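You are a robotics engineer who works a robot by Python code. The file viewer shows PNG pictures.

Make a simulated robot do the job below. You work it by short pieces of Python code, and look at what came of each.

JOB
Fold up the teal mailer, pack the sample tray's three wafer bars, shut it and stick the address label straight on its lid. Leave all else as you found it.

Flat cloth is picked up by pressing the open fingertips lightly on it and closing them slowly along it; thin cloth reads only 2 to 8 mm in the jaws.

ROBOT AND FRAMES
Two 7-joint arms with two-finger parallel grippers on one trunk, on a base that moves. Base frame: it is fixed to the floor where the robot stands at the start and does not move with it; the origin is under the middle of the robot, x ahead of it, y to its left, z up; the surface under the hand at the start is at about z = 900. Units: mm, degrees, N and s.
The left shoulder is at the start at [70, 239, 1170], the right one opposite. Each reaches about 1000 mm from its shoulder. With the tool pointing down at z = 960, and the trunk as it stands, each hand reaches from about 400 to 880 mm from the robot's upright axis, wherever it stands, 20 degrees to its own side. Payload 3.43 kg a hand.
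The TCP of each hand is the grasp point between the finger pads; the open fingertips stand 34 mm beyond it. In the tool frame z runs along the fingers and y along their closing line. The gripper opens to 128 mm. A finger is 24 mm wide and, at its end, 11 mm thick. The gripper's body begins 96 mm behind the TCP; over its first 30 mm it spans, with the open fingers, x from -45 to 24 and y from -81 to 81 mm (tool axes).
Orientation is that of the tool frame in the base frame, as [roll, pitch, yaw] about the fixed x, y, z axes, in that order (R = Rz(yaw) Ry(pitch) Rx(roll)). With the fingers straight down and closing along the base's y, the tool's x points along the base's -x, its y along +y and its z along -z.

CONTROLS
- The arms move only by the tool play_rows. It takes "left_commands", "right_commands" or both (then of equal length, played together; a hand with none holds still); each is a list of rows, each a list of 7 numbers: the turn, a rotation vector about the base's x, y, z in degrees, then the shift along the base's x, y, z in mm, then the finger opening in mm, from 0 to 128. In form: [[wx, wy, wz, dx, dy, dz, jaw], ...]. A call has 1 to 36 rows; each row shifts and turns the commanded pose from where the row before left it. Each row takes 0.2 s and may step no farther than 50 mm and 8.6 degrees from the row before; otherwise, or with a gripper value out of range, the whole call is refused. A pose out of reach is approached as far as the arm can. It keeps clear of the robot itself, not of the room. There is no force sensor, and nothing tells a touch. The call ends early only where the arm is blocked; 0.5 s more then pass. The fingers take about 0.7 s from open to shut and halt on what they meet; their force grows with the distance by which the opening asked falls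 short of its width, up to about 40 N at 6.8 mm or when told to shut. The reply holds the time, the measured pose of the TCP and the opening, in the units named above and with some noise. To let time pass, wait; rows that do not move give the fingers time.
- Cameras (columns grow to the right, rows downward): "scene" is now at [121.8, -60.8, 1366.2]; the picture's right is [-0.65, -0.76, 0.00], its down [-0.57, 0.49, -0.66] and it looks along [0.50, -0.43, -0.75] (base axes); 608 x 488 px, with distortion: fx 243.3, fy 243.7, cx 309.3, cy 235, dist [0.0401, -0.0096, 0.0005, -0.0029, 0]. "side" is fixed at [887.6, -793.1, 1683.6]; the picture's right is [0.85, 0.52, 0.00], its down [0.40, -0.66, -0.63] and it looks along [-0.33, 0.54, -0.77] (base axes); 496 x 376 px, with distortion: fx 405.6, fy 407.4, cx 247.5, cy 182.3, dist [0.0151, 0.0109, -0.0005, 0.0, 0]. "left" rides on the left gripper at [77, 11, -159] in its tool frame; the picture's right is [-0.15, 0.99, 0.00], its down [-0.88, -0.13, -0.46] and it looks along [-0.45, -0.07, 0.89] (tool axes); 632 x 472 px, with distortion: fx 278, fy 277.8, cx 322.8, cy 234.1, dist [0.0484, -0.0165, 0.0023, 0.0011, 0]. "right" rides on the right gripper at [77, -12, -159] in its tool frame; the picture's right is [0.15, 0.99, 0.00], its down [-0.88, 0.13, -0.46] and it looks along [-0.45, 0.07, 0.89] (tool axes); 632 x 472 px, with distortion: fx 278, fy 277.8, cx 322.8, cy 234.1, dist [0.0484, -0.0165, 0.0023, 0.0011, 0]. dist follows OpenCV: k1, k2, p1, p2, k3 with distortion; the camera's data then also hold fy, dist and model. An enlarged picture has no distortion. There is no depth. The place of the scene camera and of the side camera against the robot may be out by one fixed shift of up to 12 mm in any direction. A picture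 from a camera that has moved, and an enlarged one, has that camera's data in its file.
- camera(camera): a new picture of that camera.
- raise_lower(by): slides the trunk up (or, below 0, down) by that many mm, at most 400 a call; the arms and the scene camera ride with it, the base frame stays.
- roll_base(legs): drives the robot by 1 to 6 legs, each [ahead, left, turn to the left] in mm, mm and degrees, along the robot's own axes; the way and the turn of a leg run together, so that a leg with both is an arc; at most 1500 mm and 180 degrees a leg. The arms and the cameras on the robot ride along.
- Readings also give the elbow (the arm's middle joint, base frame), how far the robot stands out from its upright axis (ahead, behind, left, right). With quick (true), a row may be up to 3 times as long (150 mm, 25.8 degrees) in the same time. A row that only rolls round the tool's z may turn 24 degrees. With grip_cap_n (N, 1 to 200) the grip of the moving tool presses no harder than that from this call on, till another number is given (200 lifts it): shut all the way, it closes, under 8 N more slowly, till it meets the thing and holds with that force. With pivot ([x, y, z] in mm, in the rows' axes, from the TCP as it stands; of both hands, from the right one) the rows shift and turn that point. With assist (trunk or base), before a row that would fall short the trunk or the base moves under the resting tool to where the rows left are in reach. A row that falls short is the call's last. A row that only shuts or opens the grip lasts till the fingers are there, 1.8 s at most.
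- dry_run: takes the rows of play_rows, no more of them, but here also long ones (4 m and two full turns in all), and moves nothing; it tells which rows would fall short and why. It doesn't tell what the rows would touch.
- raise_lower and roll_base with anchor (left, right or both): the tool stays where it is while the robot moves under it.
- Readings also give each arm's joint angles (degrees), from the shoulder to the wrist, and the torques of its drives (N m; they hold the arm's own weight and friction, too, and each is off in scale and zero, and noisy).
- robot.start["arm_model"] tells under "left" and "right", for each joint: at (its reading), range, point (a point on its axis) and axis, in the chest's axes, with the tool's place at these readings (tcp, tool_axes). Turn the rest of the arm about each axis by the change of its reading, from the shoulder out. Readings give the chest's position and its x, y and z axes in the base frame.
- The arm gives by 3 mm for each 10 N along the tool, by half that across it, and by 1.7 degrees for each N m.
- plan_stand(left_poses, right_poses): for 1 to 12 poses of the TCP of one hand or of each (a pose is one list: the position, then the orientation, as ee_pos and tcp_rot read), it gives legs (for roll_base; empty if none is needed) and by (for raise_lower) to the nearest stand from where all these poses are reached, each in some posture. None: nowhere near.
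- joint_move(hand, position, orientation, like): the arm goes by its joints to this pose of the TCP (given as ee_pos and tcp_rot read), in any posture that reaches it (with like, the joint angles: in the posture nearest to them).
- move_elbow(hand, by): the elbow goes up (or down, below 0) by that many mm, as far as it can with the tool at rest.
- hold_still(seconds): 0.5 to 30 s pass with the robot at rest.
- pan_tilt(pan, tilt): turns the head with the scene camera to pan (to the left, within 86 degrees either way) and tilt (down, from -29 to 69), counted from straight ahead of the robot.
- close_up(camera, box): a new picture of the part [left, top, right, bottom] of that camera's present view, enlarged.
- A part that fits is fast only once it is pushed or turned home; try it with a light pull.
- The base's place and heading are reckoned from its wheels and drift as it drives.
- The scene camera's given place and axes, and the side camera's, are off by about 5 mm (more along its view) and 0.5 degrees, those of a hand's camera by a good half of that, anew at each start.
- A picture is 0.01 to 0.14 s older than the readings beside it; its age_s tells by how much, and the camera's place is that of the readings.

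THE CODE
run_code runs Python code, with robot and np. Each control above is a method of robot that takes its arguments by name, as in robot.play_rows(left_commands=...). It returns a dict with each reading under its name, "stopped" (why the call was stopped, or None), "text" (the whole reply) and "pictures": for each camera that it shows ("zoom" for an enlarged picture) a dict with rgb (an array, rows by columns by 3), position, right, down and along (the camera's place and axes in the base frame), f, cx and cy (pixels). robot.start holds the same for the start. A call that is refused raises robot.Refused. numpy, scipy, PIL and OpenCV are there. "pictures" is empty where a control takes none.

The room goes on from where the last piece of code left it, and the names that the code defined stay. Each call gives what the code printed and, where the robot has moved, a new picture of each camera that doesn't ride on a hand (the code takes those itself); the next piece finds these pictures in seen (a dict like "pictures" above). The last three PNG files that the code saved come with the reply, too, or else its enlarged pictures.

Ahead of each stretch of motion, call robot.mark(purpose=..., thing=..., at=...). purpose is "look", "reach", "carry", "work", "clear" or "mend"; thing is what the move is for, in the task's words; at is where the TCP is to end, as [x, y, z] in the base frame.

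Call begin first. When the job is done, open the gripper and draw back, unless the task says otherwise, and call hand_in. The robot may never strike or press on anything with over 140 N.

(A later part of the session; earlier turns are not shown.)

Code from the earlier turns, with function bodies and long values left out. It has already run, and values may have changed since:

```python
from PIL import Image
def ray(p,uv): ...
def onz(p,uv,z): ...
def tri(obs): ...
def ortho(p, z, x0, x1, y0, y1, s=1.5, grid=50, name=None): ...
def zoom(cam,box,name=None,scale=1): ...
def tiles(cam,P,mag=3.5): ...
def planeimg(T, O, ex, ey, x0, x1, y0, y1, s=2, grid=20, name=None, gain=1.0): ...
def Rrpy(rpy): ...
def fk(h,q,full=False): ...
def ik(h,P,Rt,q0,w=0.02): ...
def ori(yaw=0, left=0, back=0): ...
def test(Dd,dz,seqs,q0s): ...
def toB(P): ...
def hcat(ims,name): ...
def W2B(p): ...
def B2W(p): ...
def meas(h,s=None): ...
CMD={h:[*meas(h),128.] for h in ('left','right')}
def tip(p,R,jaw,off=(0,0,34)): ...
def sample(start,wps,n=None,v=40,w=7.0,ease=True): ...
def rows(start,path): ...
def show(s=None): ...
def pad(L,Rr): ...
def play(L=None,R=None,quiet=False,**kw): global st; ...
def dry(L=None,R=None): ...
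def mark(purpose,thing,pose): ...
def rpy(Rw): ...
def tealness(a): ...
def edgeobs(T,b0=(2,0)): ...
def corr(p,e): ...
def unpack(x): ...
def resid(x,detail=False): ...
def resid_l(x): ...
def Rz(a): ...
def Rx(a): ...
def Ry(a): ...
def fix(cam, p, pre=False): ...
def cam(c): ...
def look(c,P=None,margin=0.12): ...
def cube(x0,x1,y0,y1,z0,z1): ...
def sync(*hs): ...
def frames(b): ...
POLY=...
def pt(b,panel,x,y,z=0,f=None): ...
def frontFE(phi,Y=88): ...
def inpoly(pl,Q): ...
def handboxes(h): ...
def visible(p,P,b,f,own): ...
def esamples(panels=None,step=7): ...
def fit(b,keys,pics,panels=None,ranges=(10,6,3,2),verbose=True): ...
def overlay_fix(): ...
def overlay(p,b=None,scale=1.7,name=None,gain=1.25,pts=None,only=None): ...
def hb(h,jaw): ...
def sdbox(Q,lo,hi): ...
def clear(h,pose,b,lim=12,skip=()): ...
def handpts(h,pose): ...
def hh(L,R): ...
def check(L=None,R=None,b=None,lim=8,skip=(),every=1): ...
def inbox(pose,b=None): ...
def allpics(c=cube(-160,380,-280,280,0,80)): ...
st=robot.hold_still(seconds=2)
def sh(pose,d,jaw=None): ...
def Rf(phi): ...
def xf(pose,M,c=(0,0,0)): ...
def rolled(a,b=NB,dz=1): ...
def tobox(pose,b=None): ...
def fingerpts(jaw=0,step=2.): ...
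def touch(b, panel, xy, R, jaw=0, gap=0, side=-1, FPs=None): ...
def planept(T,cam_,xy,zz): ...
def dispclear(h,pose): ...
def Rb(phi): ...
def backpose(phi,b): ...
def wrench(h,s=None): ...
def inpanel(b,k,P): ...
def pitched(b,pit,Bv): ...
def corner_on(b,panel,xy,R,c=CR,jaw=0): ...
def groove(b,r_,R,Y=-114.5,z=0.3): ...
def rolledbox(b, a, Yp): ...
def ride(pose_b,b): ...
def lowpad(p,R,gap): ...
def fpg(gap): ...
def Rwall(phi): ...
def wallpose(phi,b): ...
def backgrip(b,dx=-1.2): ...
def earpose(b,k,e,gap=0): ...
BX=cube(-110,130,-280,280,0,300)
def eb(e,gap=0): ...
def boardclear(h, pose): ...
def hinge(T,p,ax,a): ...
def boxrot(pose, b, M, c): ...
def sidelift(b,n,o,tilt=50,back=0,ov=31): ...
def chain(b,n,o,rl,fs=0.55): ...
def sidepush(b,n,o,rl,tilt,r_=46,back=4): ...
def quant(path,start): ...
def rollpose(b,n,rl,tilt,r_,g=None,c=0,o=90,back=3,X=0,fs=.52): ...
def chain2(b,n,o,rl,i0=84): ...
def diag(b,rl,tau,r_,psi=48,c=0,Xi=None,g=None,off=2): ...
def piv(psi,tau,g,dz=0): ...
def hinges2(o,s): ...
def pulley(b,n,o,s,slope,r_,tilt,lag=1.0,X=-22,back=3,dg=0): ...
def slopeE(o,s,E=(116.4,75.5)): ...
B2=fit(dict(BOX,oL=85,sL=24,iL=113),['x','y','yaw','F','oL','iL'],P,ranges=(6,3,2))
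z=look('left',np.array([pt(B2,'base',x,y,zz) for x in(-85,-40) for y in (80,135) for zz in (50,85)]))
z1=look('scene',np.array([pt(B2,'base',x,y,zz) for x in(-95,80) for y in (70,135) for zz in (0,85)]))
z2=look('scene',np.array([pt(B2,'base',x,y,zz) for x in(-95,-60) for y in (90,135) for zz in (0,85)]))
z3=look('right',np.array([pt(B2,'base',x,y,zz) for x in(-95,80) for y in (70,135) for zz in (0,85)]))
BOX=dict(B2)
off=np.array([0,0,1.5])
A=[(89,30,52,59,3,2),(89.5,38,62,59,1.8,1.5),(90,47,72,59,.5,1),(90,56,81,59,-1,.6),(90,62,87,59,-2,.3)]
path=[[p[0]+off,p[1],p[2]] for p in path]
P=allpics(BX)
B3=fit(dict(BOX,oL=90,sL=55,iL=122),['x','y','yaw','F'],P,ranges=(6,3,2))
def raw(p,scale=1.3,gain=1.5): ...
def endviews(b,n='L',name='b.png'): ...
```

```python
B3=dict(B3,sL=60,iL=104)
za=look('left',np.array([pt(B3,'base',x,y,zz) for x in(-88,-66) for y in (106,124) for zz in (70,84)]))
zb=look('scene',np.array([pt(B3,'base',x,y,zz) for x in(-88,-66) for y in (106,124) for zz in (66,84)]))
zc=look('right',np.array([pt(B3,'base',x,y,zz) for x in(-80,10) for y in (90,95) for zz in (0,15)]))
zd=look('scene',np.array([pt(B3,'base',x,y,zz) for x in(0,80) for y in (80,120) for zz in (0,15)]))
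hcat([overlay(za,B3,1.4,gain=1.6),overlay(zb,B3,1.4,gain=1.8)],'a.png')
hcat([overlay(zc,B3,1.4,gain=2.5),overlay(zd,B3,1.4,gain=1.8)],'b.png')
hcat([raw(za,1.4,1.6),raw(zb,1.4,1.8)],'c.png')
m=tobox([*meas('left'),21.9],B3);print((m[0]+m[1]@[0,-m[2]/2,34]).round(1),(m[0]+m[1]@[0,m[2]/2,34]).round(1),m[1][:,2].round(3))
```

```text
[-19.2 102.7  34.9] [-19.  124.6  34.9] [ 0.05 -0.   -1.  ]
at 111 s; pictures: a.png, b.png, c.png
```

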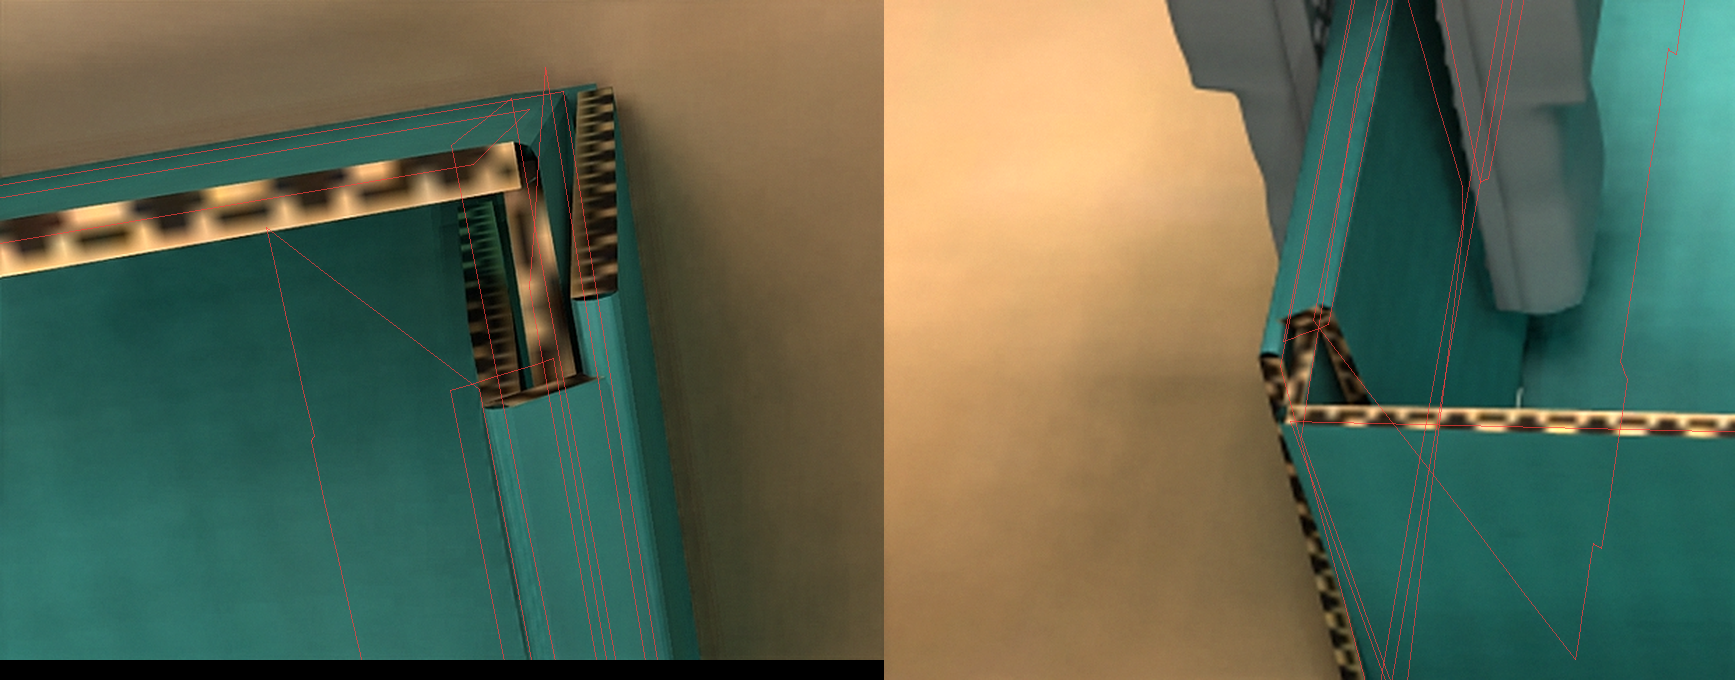

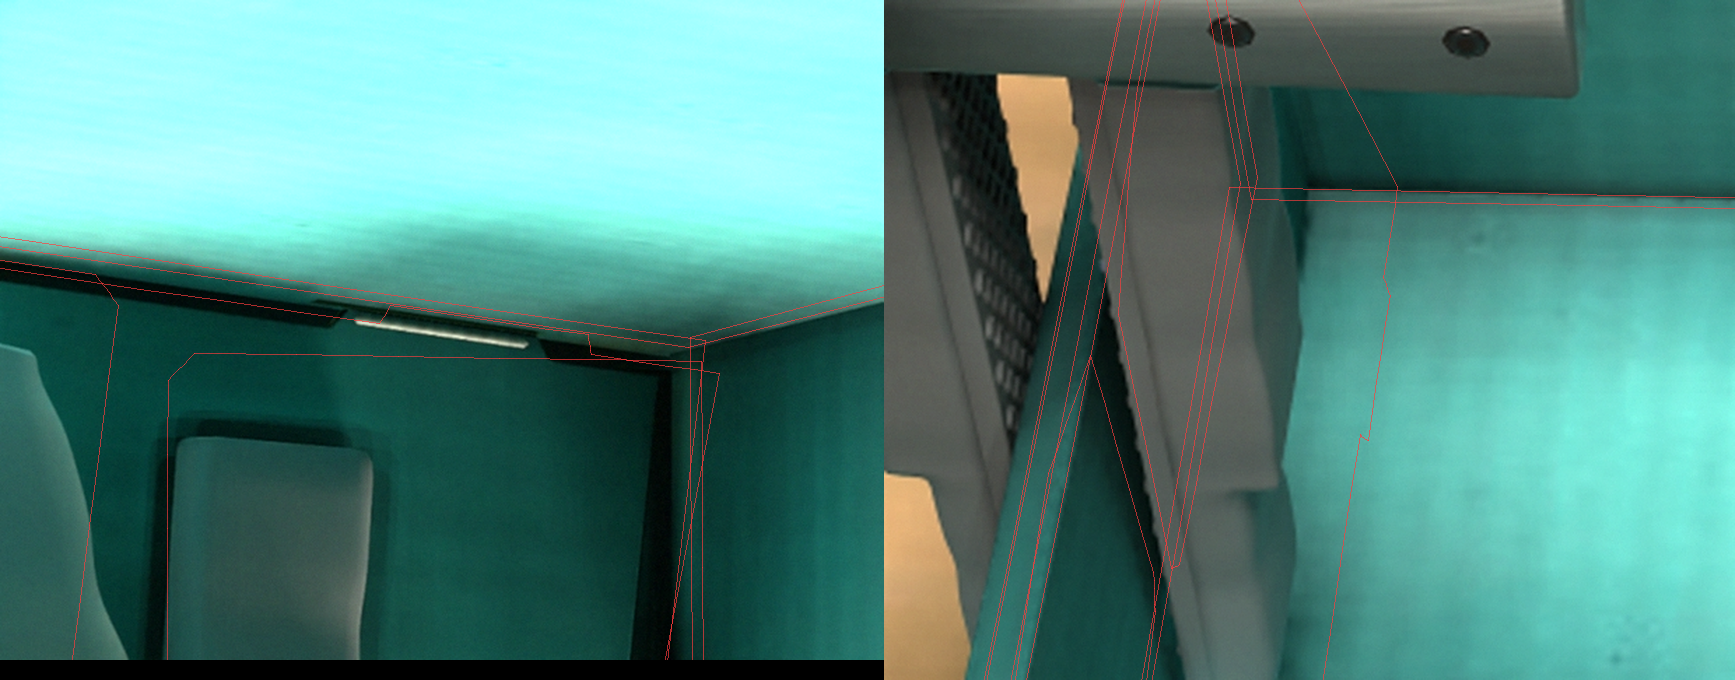

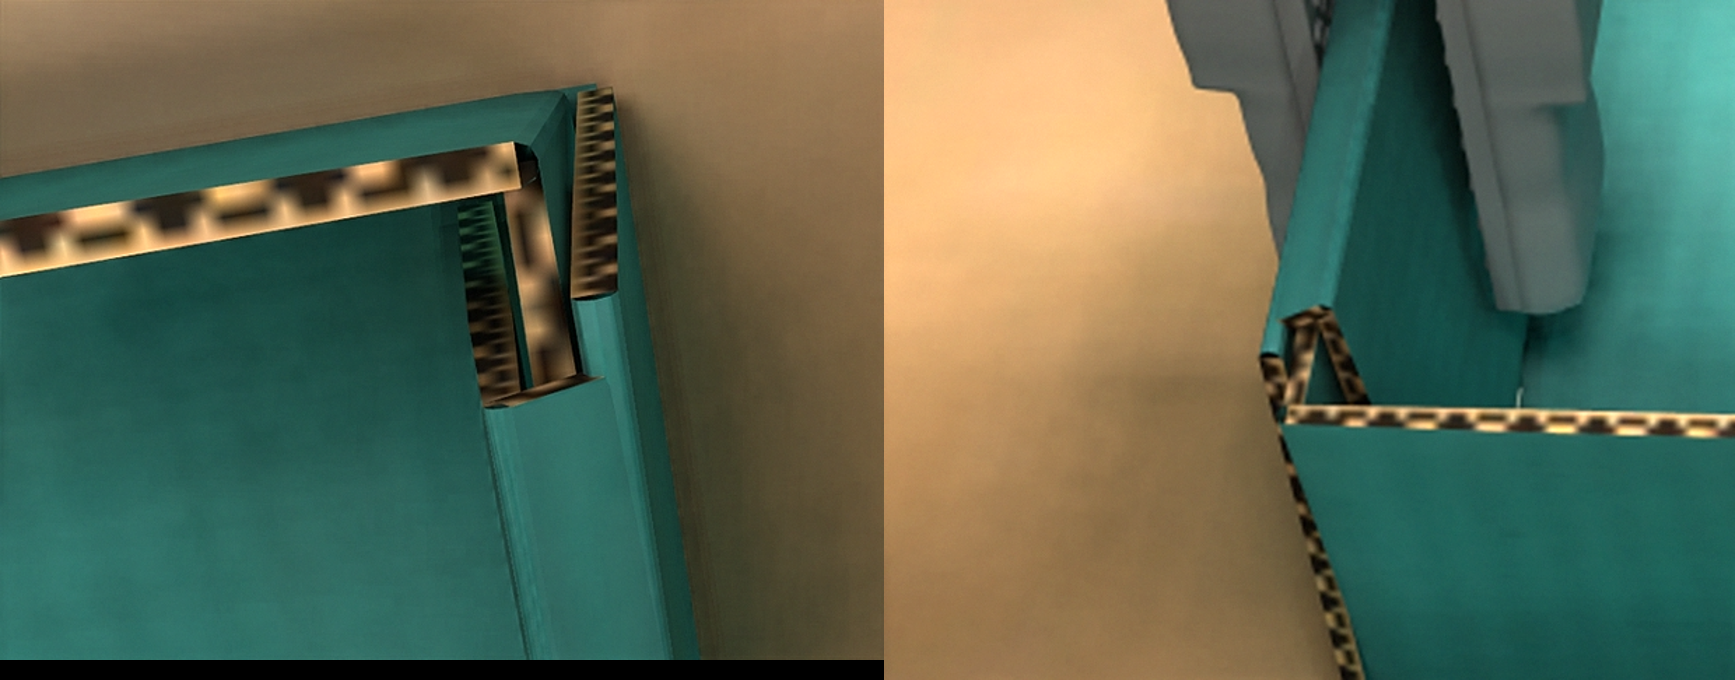

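```python
def refresh():
    global st
    s=robot.camera(camera='left')
    if 'left_ee_pos' in s: st=s
    else: print(list(s.keys()))
refresh();show()
m=tobox([*meas('left'),st['left_finger_gap']],B3);print((m[0]+m[1]@[0,-m[2]/2,34]).round(1),(m[0]+m[1]@[0,m[2]/2,34]).round(1),m[1][:,2].round(3))
```

```text
['stopped', 'text', 'taken', 'pictures']
left tip [ -8.3 109.5  34.9] meas-cmd [-0.2 -3.8 12.1] rot [-2.   0.2  0. ] gap 21.9 q [  80   32  -87  110 -102   90 -104] tq [12.8  3.4 -2.9 -1.4 -0.8  1.5 -0.1]
right tip [ 77.4 -94.   35.6] meas-cmd [-1.5  1.6  0.7] rot [-0.   0.2  0. ] gap 2.7 q [ 54  42 -62  86 117 -56 -68] tq [19.1  7.3  7.   3.   0.1 -0.7  0.1]
[-19.2 102.7  34.9] [-19.  124.6  34.9] [ 0.05 -0.   -1.  ]
at 111 s; pictures: none, as the robot has not moved
```

```python
def refresh():
    global st
    st=robot.hold_still(seconds=0.5)
refresh();show()
m=tobox([*meas('left'),st['left_finger_gap']],B3);print((m[0]+m[1]@[0,-m[2]/2,34]).round(1),(m[0]+m[1]@[0,m[2]/2,34]).round(1),m[1][:,2].round(3))
```

```text
left tip [ -8.4 112.8  23. ] meas-cmd [-0.3 -0.9  0.2] rot [-1.3  0.1 -0.1] gap 13.2 q [  80   32  -88  111 -103   90 -104] tq [24.8  2.   7.1  0.5 -0.1  0.4  0.1]
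right tip [ 78.8 -94.8  35.2] meas-cmd [-0.   0.8  0.3] rot [-0.   0.5  0.1] gap 2.9 q [ 54  43 -62  87 117 -56 -68] tq [19.9  6.5  7.4  2.4 -0.1 -0.2 -0. ]
[-19.3 110.3  23. ] [-19.3 123.5  23.1] [ 0.05  0.01 -1.  ]
at 111 s; pictures: scene, side
```

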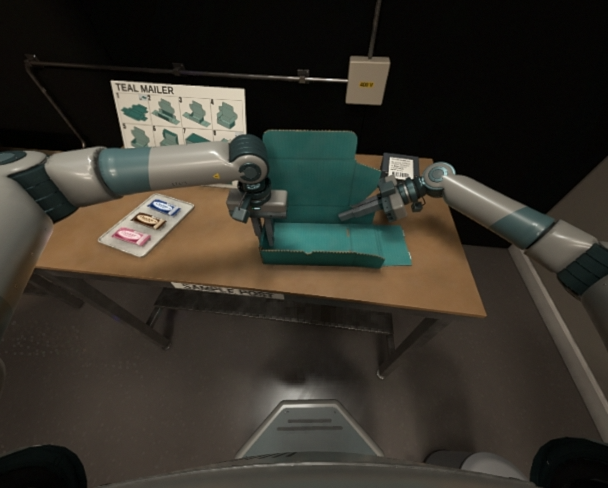

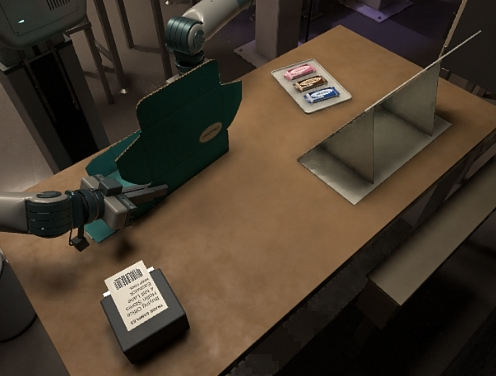

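```python
P=allpics(BX)
B3=fit(dict(B3,oL=90.5,sL=70,iL=106),['x','y','yaw','F'],P,ranges=(4,3,2))
za=look('left',np.array([pt(B3,'base',x,y,zz) for x in(-88,-66) for y in (106,124) for zz in (70,84)]))
zb=look('scene',np.array([pt(B3,'base',x,y,zz) for x in(-88,-66) for y in (106,124) for zz in (66,84)]))
zc=look('right',np.array([pt(B3,'base',x,y,zz) for x in(-60,-20) for y in (105,115) for zz in (0,10)]))
zd=look('scene',np.array([pt(B3,'base',x,y,zz) for x in(-55,-20) for y in (105,120) for zz in (0,10)]))
hcat([overlay(za,B3,1.4,gain=1.6),overlay(zb,B3,1.4,gain=1.8)],'a.png')
hcat([raw(zc,1.4,3),raw(zd,1.4,1.8)],'b.png')
for z in (za,zb,zc): print(z['rgb'].shape, tobox([np.array(z['position']),np.eye(3),0],B3)[0].round(1), z['f'])
```

```text
{'x': (7.9, 0.1), 'y': (-5.4, 0.2), 'yaw': (-2.1, 0.1), 'F': (82.1, 0.2)} n [7, 126, 164, 58] med 0.54
(472, 632, 3) [-109.5  126.2  212.2] 1787.7
(486, 608, 3) [-433.4  -16.6  555.6] 3848.8
(472, 632, 3) [  87.6 -293.8   68.9] 4440.3
at 111 s; pictures: a.png, b.png
```

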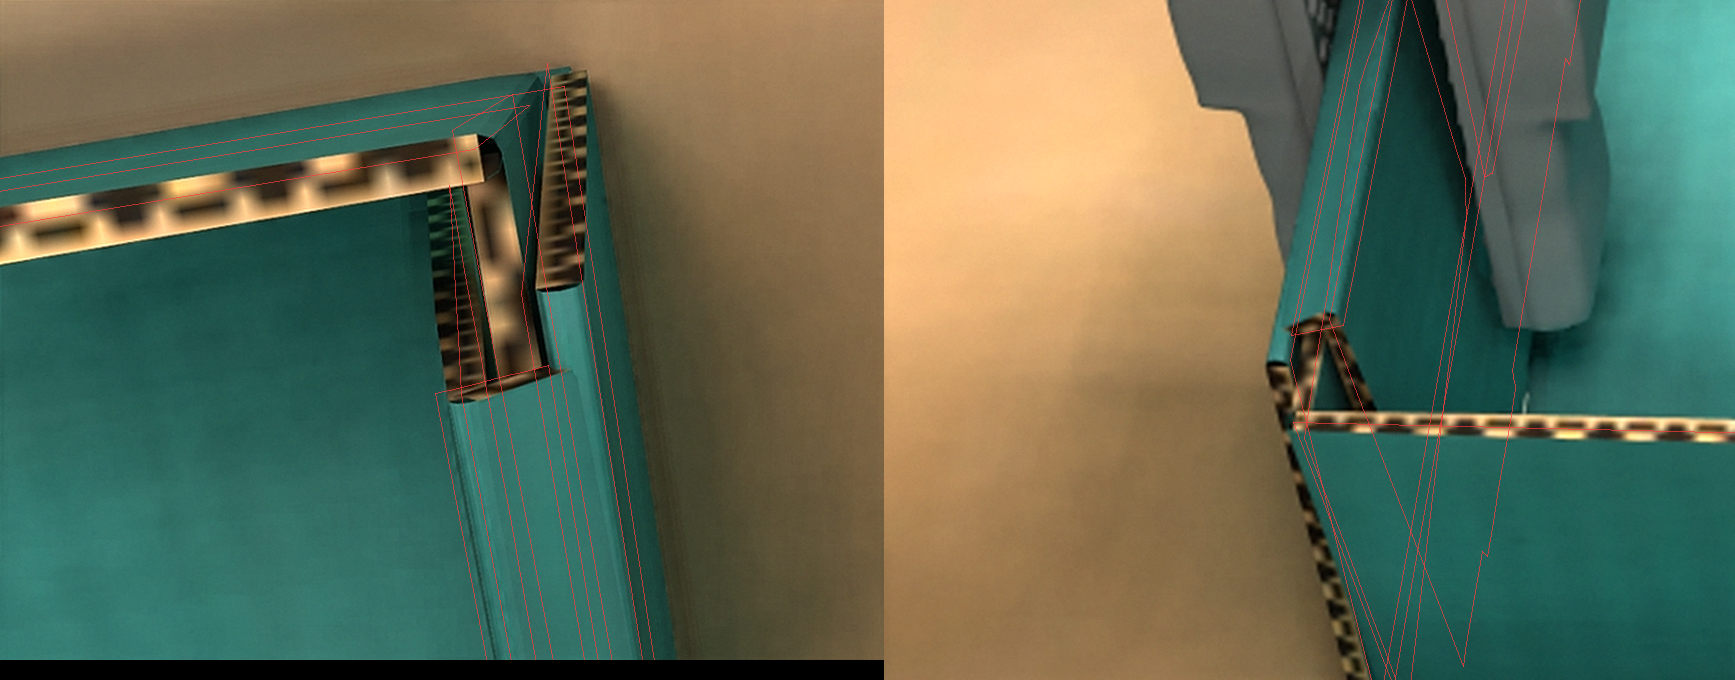

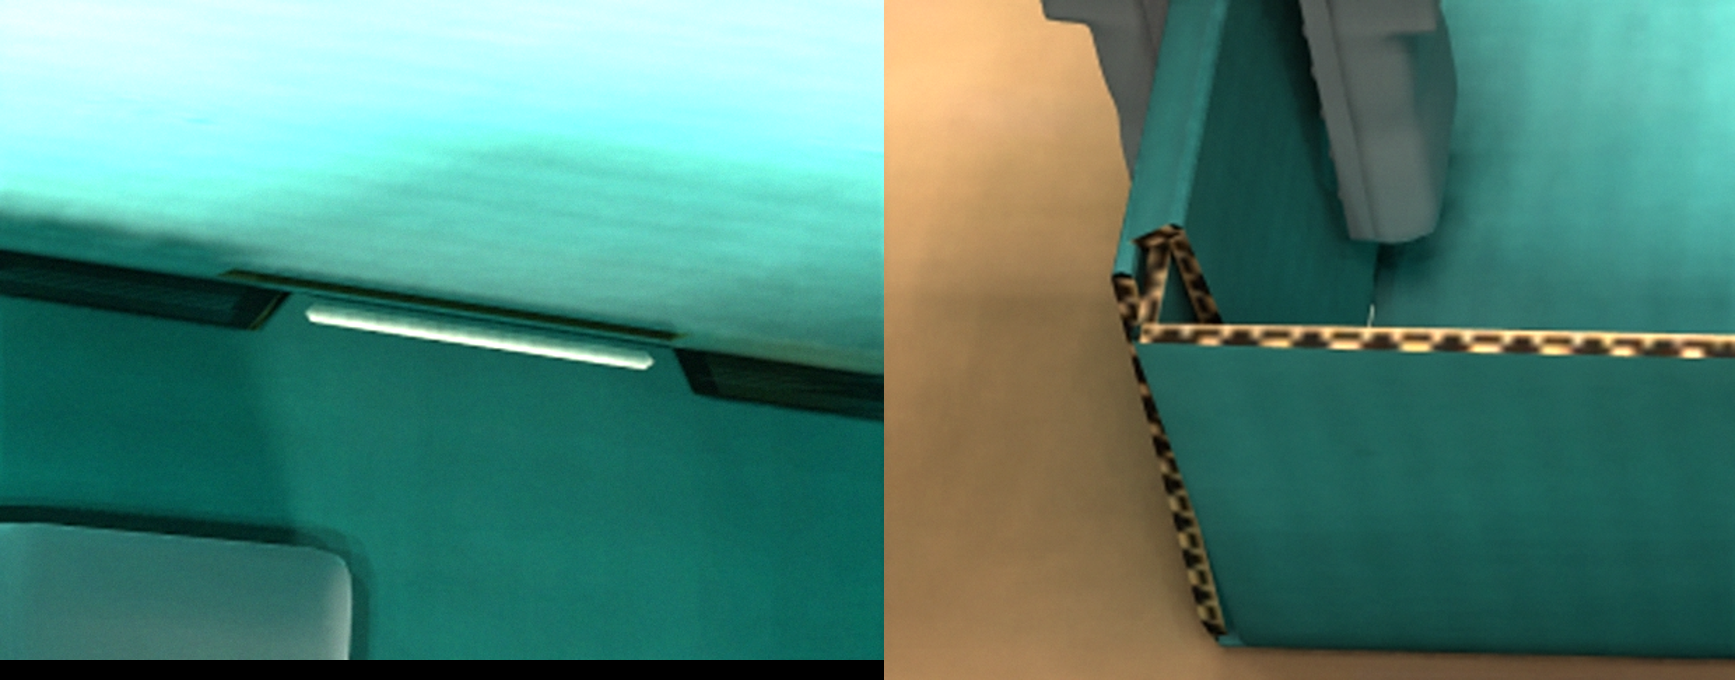

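```python
BOX=dict(B3)
R_=ori(0,-2,3)
p1=inbox(tip([-20,117.7,23.5],R_,4.5));p2=inbox(tip([-20,117.7,18],R_,4.5));p3=inbox(tip([-20,117.7,13],R_,4.5))
mark('work','left side wall of the mailer',p3)
play(L=[p1,p1,p2,p3])
def tabview(b,n='L',name='b.png'):
    s=1 if n=='L' else -1;o='right' if n=='L' else 'left'
    zc=look(o,np.array([pt(b,'base',x,s*y,zz) for x in(-60,-20) for y in (105,115) for zz in (0,10)]))
    zd=look('scene',np.array([pt(b,'base',x,s*y,zz) for x in(-80,60) for y in (105,120) for zz in (0,10)]))
    hcat([raw(zc,1.4,3),raw(zd,1.4,1.8)],name)
tabview(BOX)
```

```text
EXTRA ["left joints allow a turn about the tool's z of: [70.0, -280.0]"]
t 112.4
left tip [ -9.4 114.4  21.5] meas-cmd [-1.4  2.2  8.6] rot [-1.4  0.2 -0.1] gap 8.3 q [  80   32  -88  110 -103   90 -104] tq [15.5 -2.3  1.8 -0.1 -0.2 -1.7 -0.1]
right tip [ 79.  -95.7  35.5] meas-cmd [ 0.  -0.   0.7] rot [-0.1  0.4 -0.1] gap 2.8 q [ 54  43 -62  86 117 -56 -68] tq [19.   3.   7.   5.   0.9 -0.7 -0.1]
at 112 s; pictures: scene, side, b.png
```

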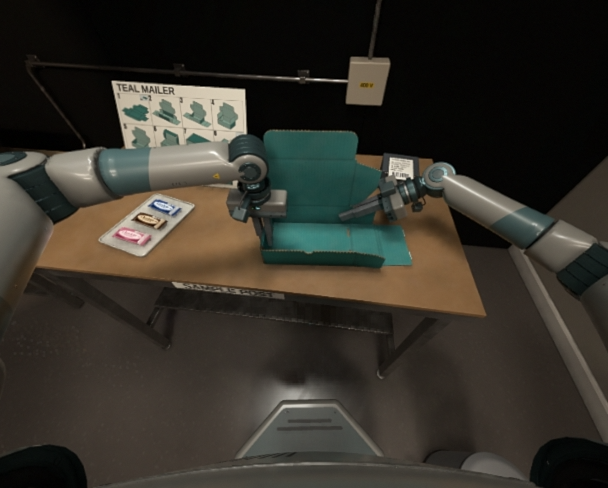

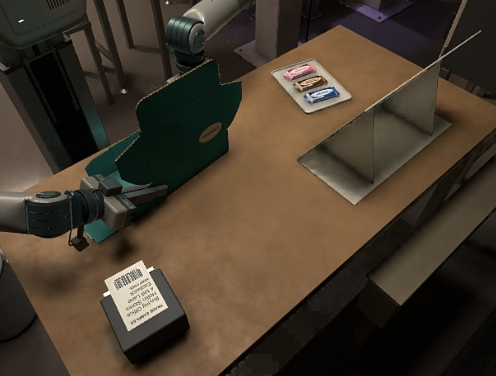

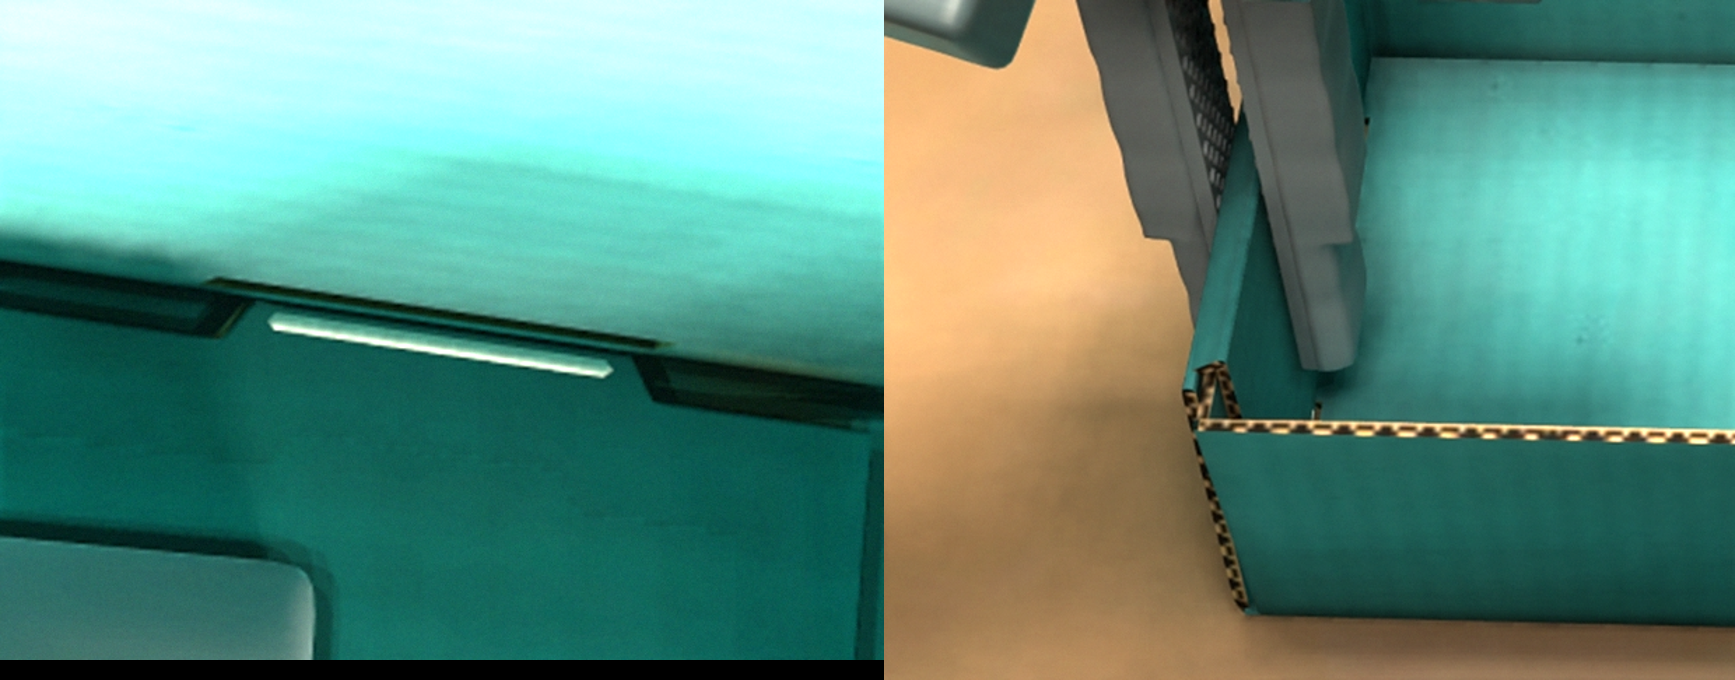

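```python
refresh();show()
m=tobox([*meas('left'),st['left_finger_gap']]);print((m[0]+m[1]@[0,-m[2]/2,34]).round(1),(m[0]+m[1]@[0,m[2]/2,34]).round(1),m[1][:,2].round(3),m[1][:,1].round(3))
P=allpics(BX)
B4=fit(BOX,['x','y','yaw','F'],P,ranges=(4,3,2))
def palm(b,n,zedge,g,th=55,Xe=-62,Yc=117.0,lean=-1):
    s=1 if n=='L' else -1
    R=Rx(-s*lean)@ori(0,0,th)
    e=np.array([Xe,s*Yc,zedge]);return inbox([e-R@np.array([24,0,-96.]),R,float(g)],b)
q=palm(BOX,'L',83,11);print(tobox(q)[0].round(1),(tobox(q)[0]+34*tobox(q)[1][:,2]).round(1),tobox(q)[1].round(3))
path=sample(CMD['left'],[q],n=8);dry(L=path);check(L=path,b=BOX,lim=6,skip=('oL','sL','iL','eFL','eBL'))
```

```text
left tip [ -9.4 114.4  21.4] meas-cmd [-1.4  2.2  8.5] rot [-1.4  0.2 -0.1] gap 8.3 q [  80   32  -88  110 -103   90 -104] tq [15.9 -2.2  1.6  0.1 -0.3 -1.8  0. ]
right tip [ 79.  -95.7  35.5] meas-cmd [ 0.  -0.   0.7] rot [-0.1  0.4 -0.1] gap 2.8 q [ 54  42 -62  86 117 -56 -68] tq [19.5  3.6  7.1  4.8  0.7 -0.6  0. ]
[-21.5 114.9  21.4] [-21.5 123.2  21.5] [ 0.05  0.01 -1.  ] [0.   1.   0.01]
{'x': (7.6, 0.2), 'y': (-6.4, 0.2), 'yaw': (-1.8, 0.1), 'F': (82.6, 0.2)} n [7, 123, 162, 53] med 0.59
[ 30.4 117.6  47.6] [ 58.3 118.   28.1] [[-0.57 -0.    0.82]
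 [ 0.01  1.    0.01]
 [-0.82  0.02 -0.57]]
every row is in reach
at 113 s; pictures: scene, side, 483_zoom.png, 485_zoom.png
```

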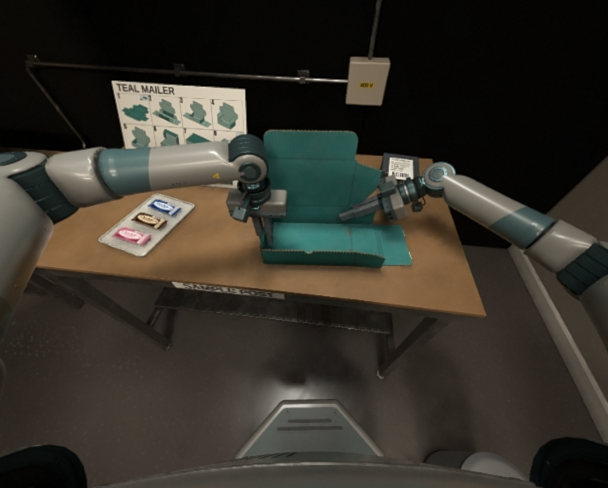

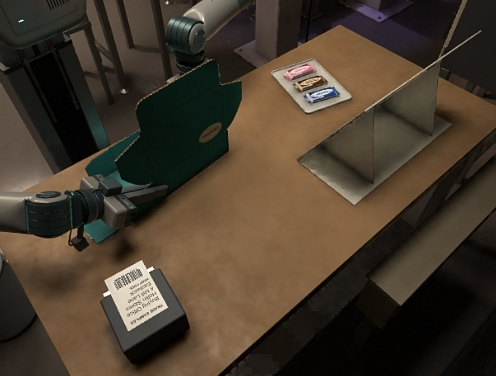

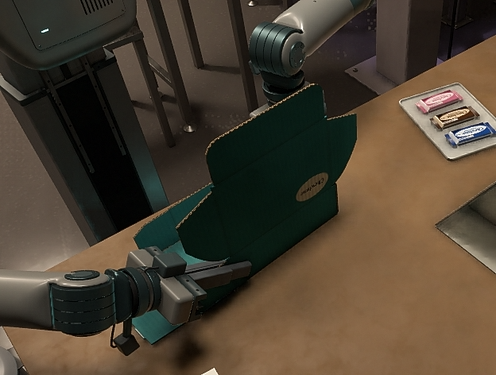

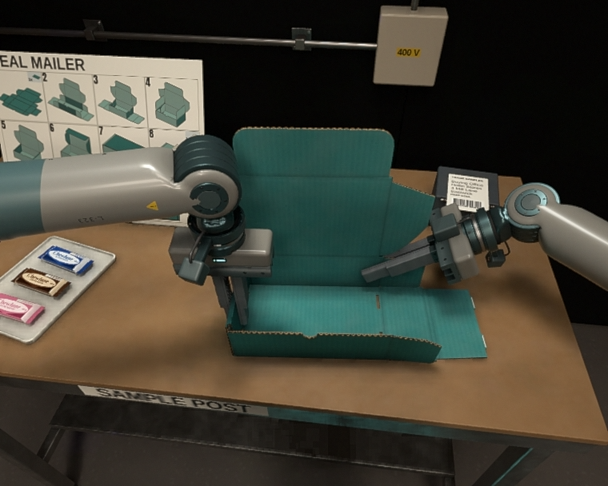

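```python
BOX=dict(B4,yaw=-2.0)
q0=inbox(tip([-21.5,120.3,23],ori(0,-.5,3),11.5))
q=palm(BOX,'L',82,11.5,Yc=120.0,lean=-.5)
tq=tobox(q);te=tq[0]+34*tq[1][:,2]
path=[q0]
for u in (.07,.2,.34,.48,.62,.76,.9,1):
    th=3+u*52;R_=Rx(.5)@ori(0,0,th)
    path.append(inbox(tip(np.array([-21.5,120.3,23])*(1-u)+te*u,R_,11.5)))
print([round(float((tobox(p)[0]+tobox(p)[1]@[24,0,-96])[2]),1) for p in path])
mark('work','left side wall of the mailer',path[-1])
play(L=path)
P=allpics(BX)
hcat([overlay(P[0],BOX,1.3),overlay(P[2],BOX,1.3)],'a.png')
tabview(BOX)
```

```text
[151.6, 149.6, 144.7, 137.5, 128.5, 117.9, 105.7, 92.3, 82.0]
EXTRA ["left joints allow a turn about the tool's z of: [130.0, -220.0]"]
t 115.8
left tip [ 68.5 109.6  25. ] meas-cmd [-1.4 -1.7 -2. ] rot [-0.4  0.3 -1.2] gap 11.7 q [ 101   18 -141  127 -165   79  -44] tq [26.2  0.   5.7 -1.3 -0.9  1.1  0.1]
right tip [ 81.2 -96.6  34.2] meas-cmd [ 1.6 -1.  -0.7] rot [ 0.1  0.  -1. ] gap 3.0 q [ 54  43 -62  87 117 -55 -67] tq [18.8  4.6  6.9  5.4  1.  -1.5 -0.1]
at 116 s; pictures: scene, side, a.png, b.png
```

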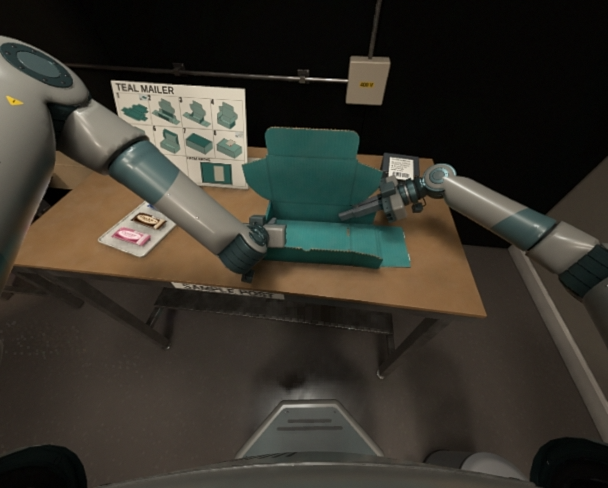

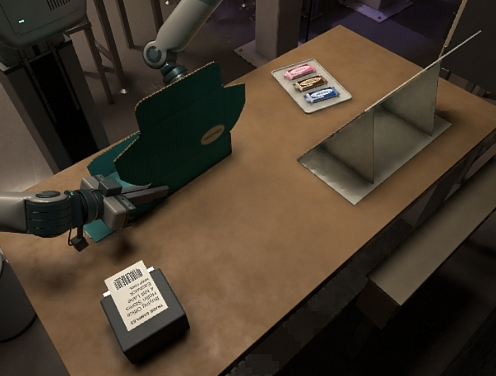

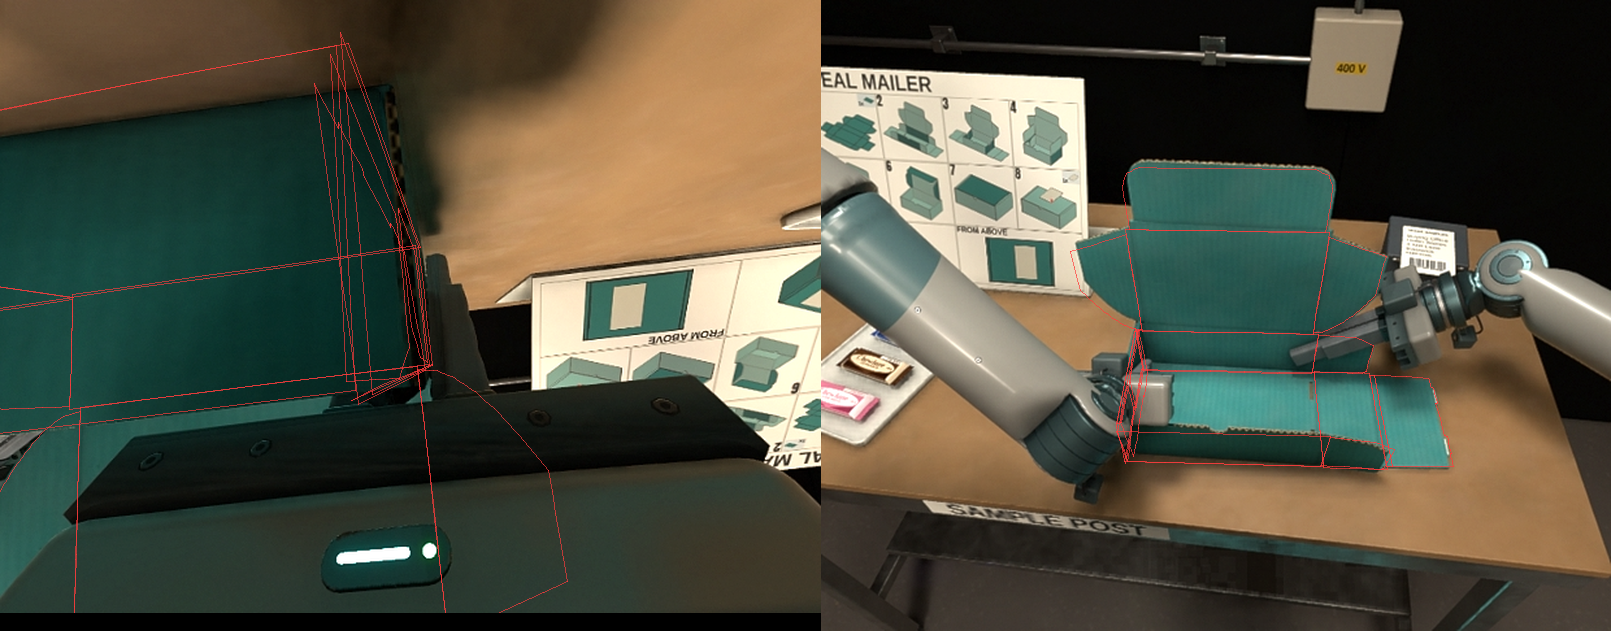

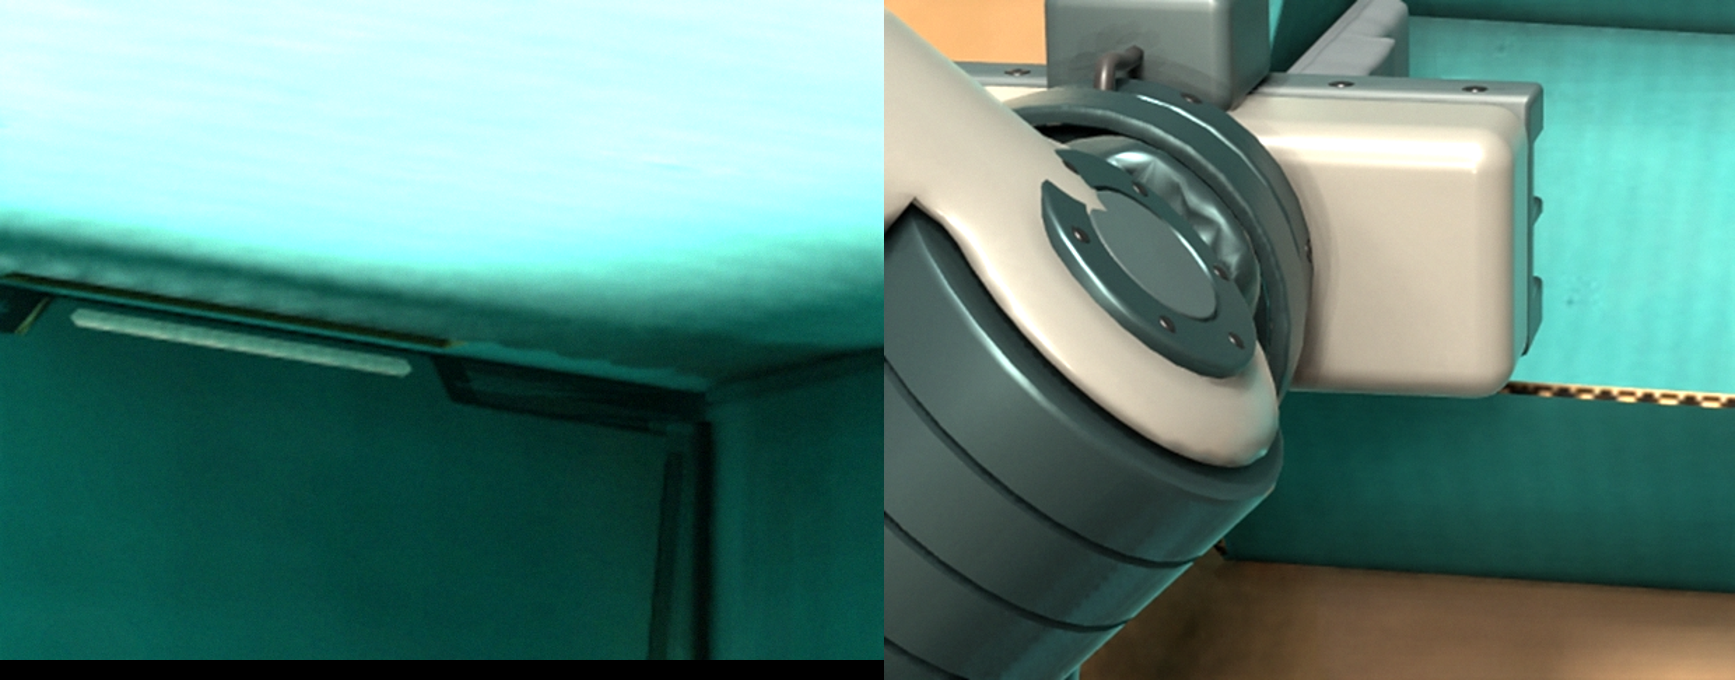

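```python
B5=fit(dict(BOX,x=14,y=-7,yaw=-4.8),['x','y','yaw','F','B'],P,ranges=(8,5,3,2))
hcat([overlay(P[0],B5,1.3),overlay(P[2],B5,1.3)],'a.png')
hcat([overlay(P[1],B5,1.5),overlay(P[3],B5,1.3)],'b.png')
for h in ('left','right'):
    m=tobox([*meas(h),st[h+'_finger_gap']],B5);print((m[0]+m[1]@[0,-m[2]/2,34]).round(1),(m[0]+m[1]@[0,m[2]/2,34]).round(1),m[1][:,2].round(3),m[1][:,1].round(3),(m[0]+m[1]@[24,0,-96]).round(1))
```

```text
{'x': (16.8, 0.2), 'y': (-4.7, 0.2), 'yaw': (-5.0, 0.1), 'F': (81.7, 0.3), 'B': (90.5, 0.1)} n [7, 109, 182, 55] med 0.57
[ 41.7 112.6  24.9] [ 41.3 124.3  25. ] [ 0.82  0.03 -0.58] [-0.03  1.    0.  ] [-78.4 114.5  80.5]
[ 73.7 -85.9  34.2] [ 70.7 -86.   34.2] [-0.02  0.87 -0.5 ] [-1.   -0.03 -0.02] [  75.5 -210.6   78. ]
at 116 s; pictures: a.png, b.png
```

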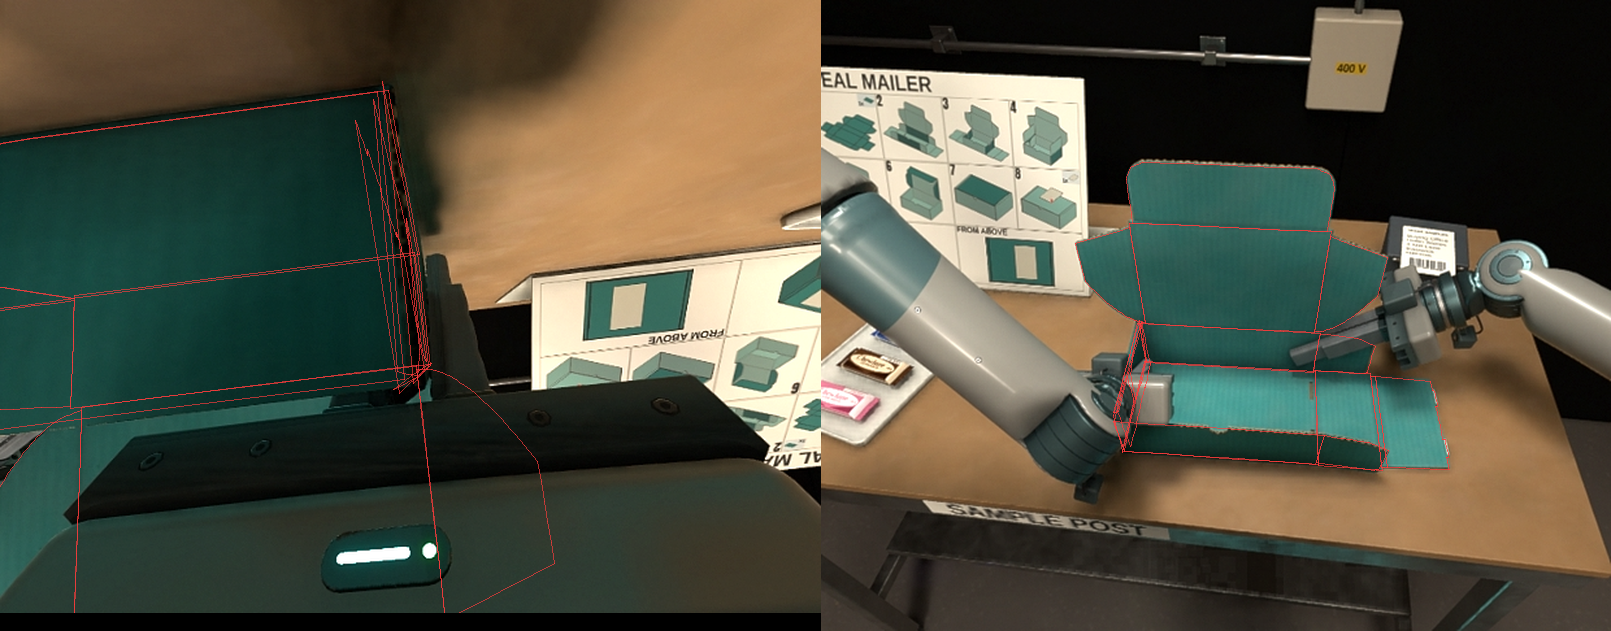

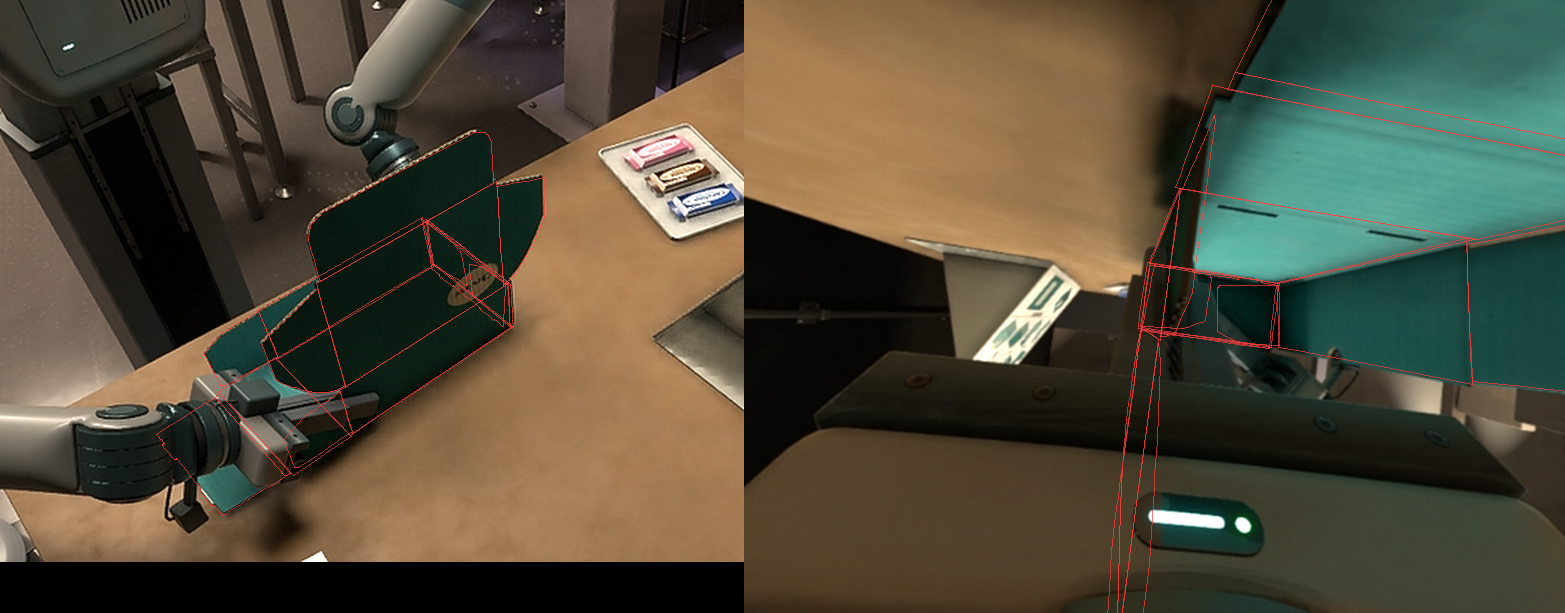

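```python
BOX=dict(B5)
a=palm(BOX,'L',84.5,14.8,Xe=-76,Yc=118.3,lean=-.5)
b=palm(BOX,'L',84,14.8,Xe=-63,Yc=118.3,lean=-.5)
c=palm(BOX,'L',82,7.5,Xe=-62,Yc=118.7,lean=-.5)
d=palm(BOX,'L',76,7.5,Xe=-62,Yc=118.7,lean=-.5)
e=palm(BOX,'L',71,7.5,Xe=-62,Yc=118.7,lean=-.5)
mark('work','left side wall of the mailer',e)
play(L=[a,b,c,d,e])
for h in ('left',):
    m=tobox([*meas(h),st[h+'_finger_gap']]);print((m[0]+m[1]@[0,-m[2]/2,34]).round(1),(m[0]+m[1]@[0,m[2]/2,34]).round(1),m[1][:,2].round(3),m[1][:,1].round(3),(m[0]+m[1]@[24,0,-96]).round(1))
zc=look('right',np.array([pt(BOX,'base',x,y,zz) for x in(-60,-20) for y in (105,115) for zz in (0,10)]))
zd=look('right',np.array([pt(BOX,'base',x,y,zz) for x in(-90,-20) for y in (105,115) for zz in (60,95)]))
hcat([raw(zc,1.4,3),raw(zd,1.4,3)],'b.png')
```

```text
EXTRA ["left joints allow a turn about the tool's z of: [130.0, -210.0]"]
t 117.4
left tip [ 78.8 108.7  21.5] meas-cmd [-5.9  0.2  6. ] rot [-0.4  1.3 -0.5] gap 9.5 q [ 105   14 -147  125 -166   72  -39] tq [17.4 -2.2  2.7 -3.3 -3.1 -1.3  0.2]
right tip [ 82.5 -99.7  34.2] meas-cmd [ 2.4 -4.  -0.7] rot [-0.1 -0.2 -2. ] gap 3.9 q [ 54  43 -62  87 116 -54 -67] tq [17.   0.8  5.4  9.4  2.2 -3.  -0.3]
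[ 51.8 113.7  21.5] [ 51.9 123.2  21.5] [ 0.81 -0.01 -0.59] [0.01 1.   0.  ] [-67.1 119.5  79.1]
at 117 s; pictures: scene, side, b.png
```

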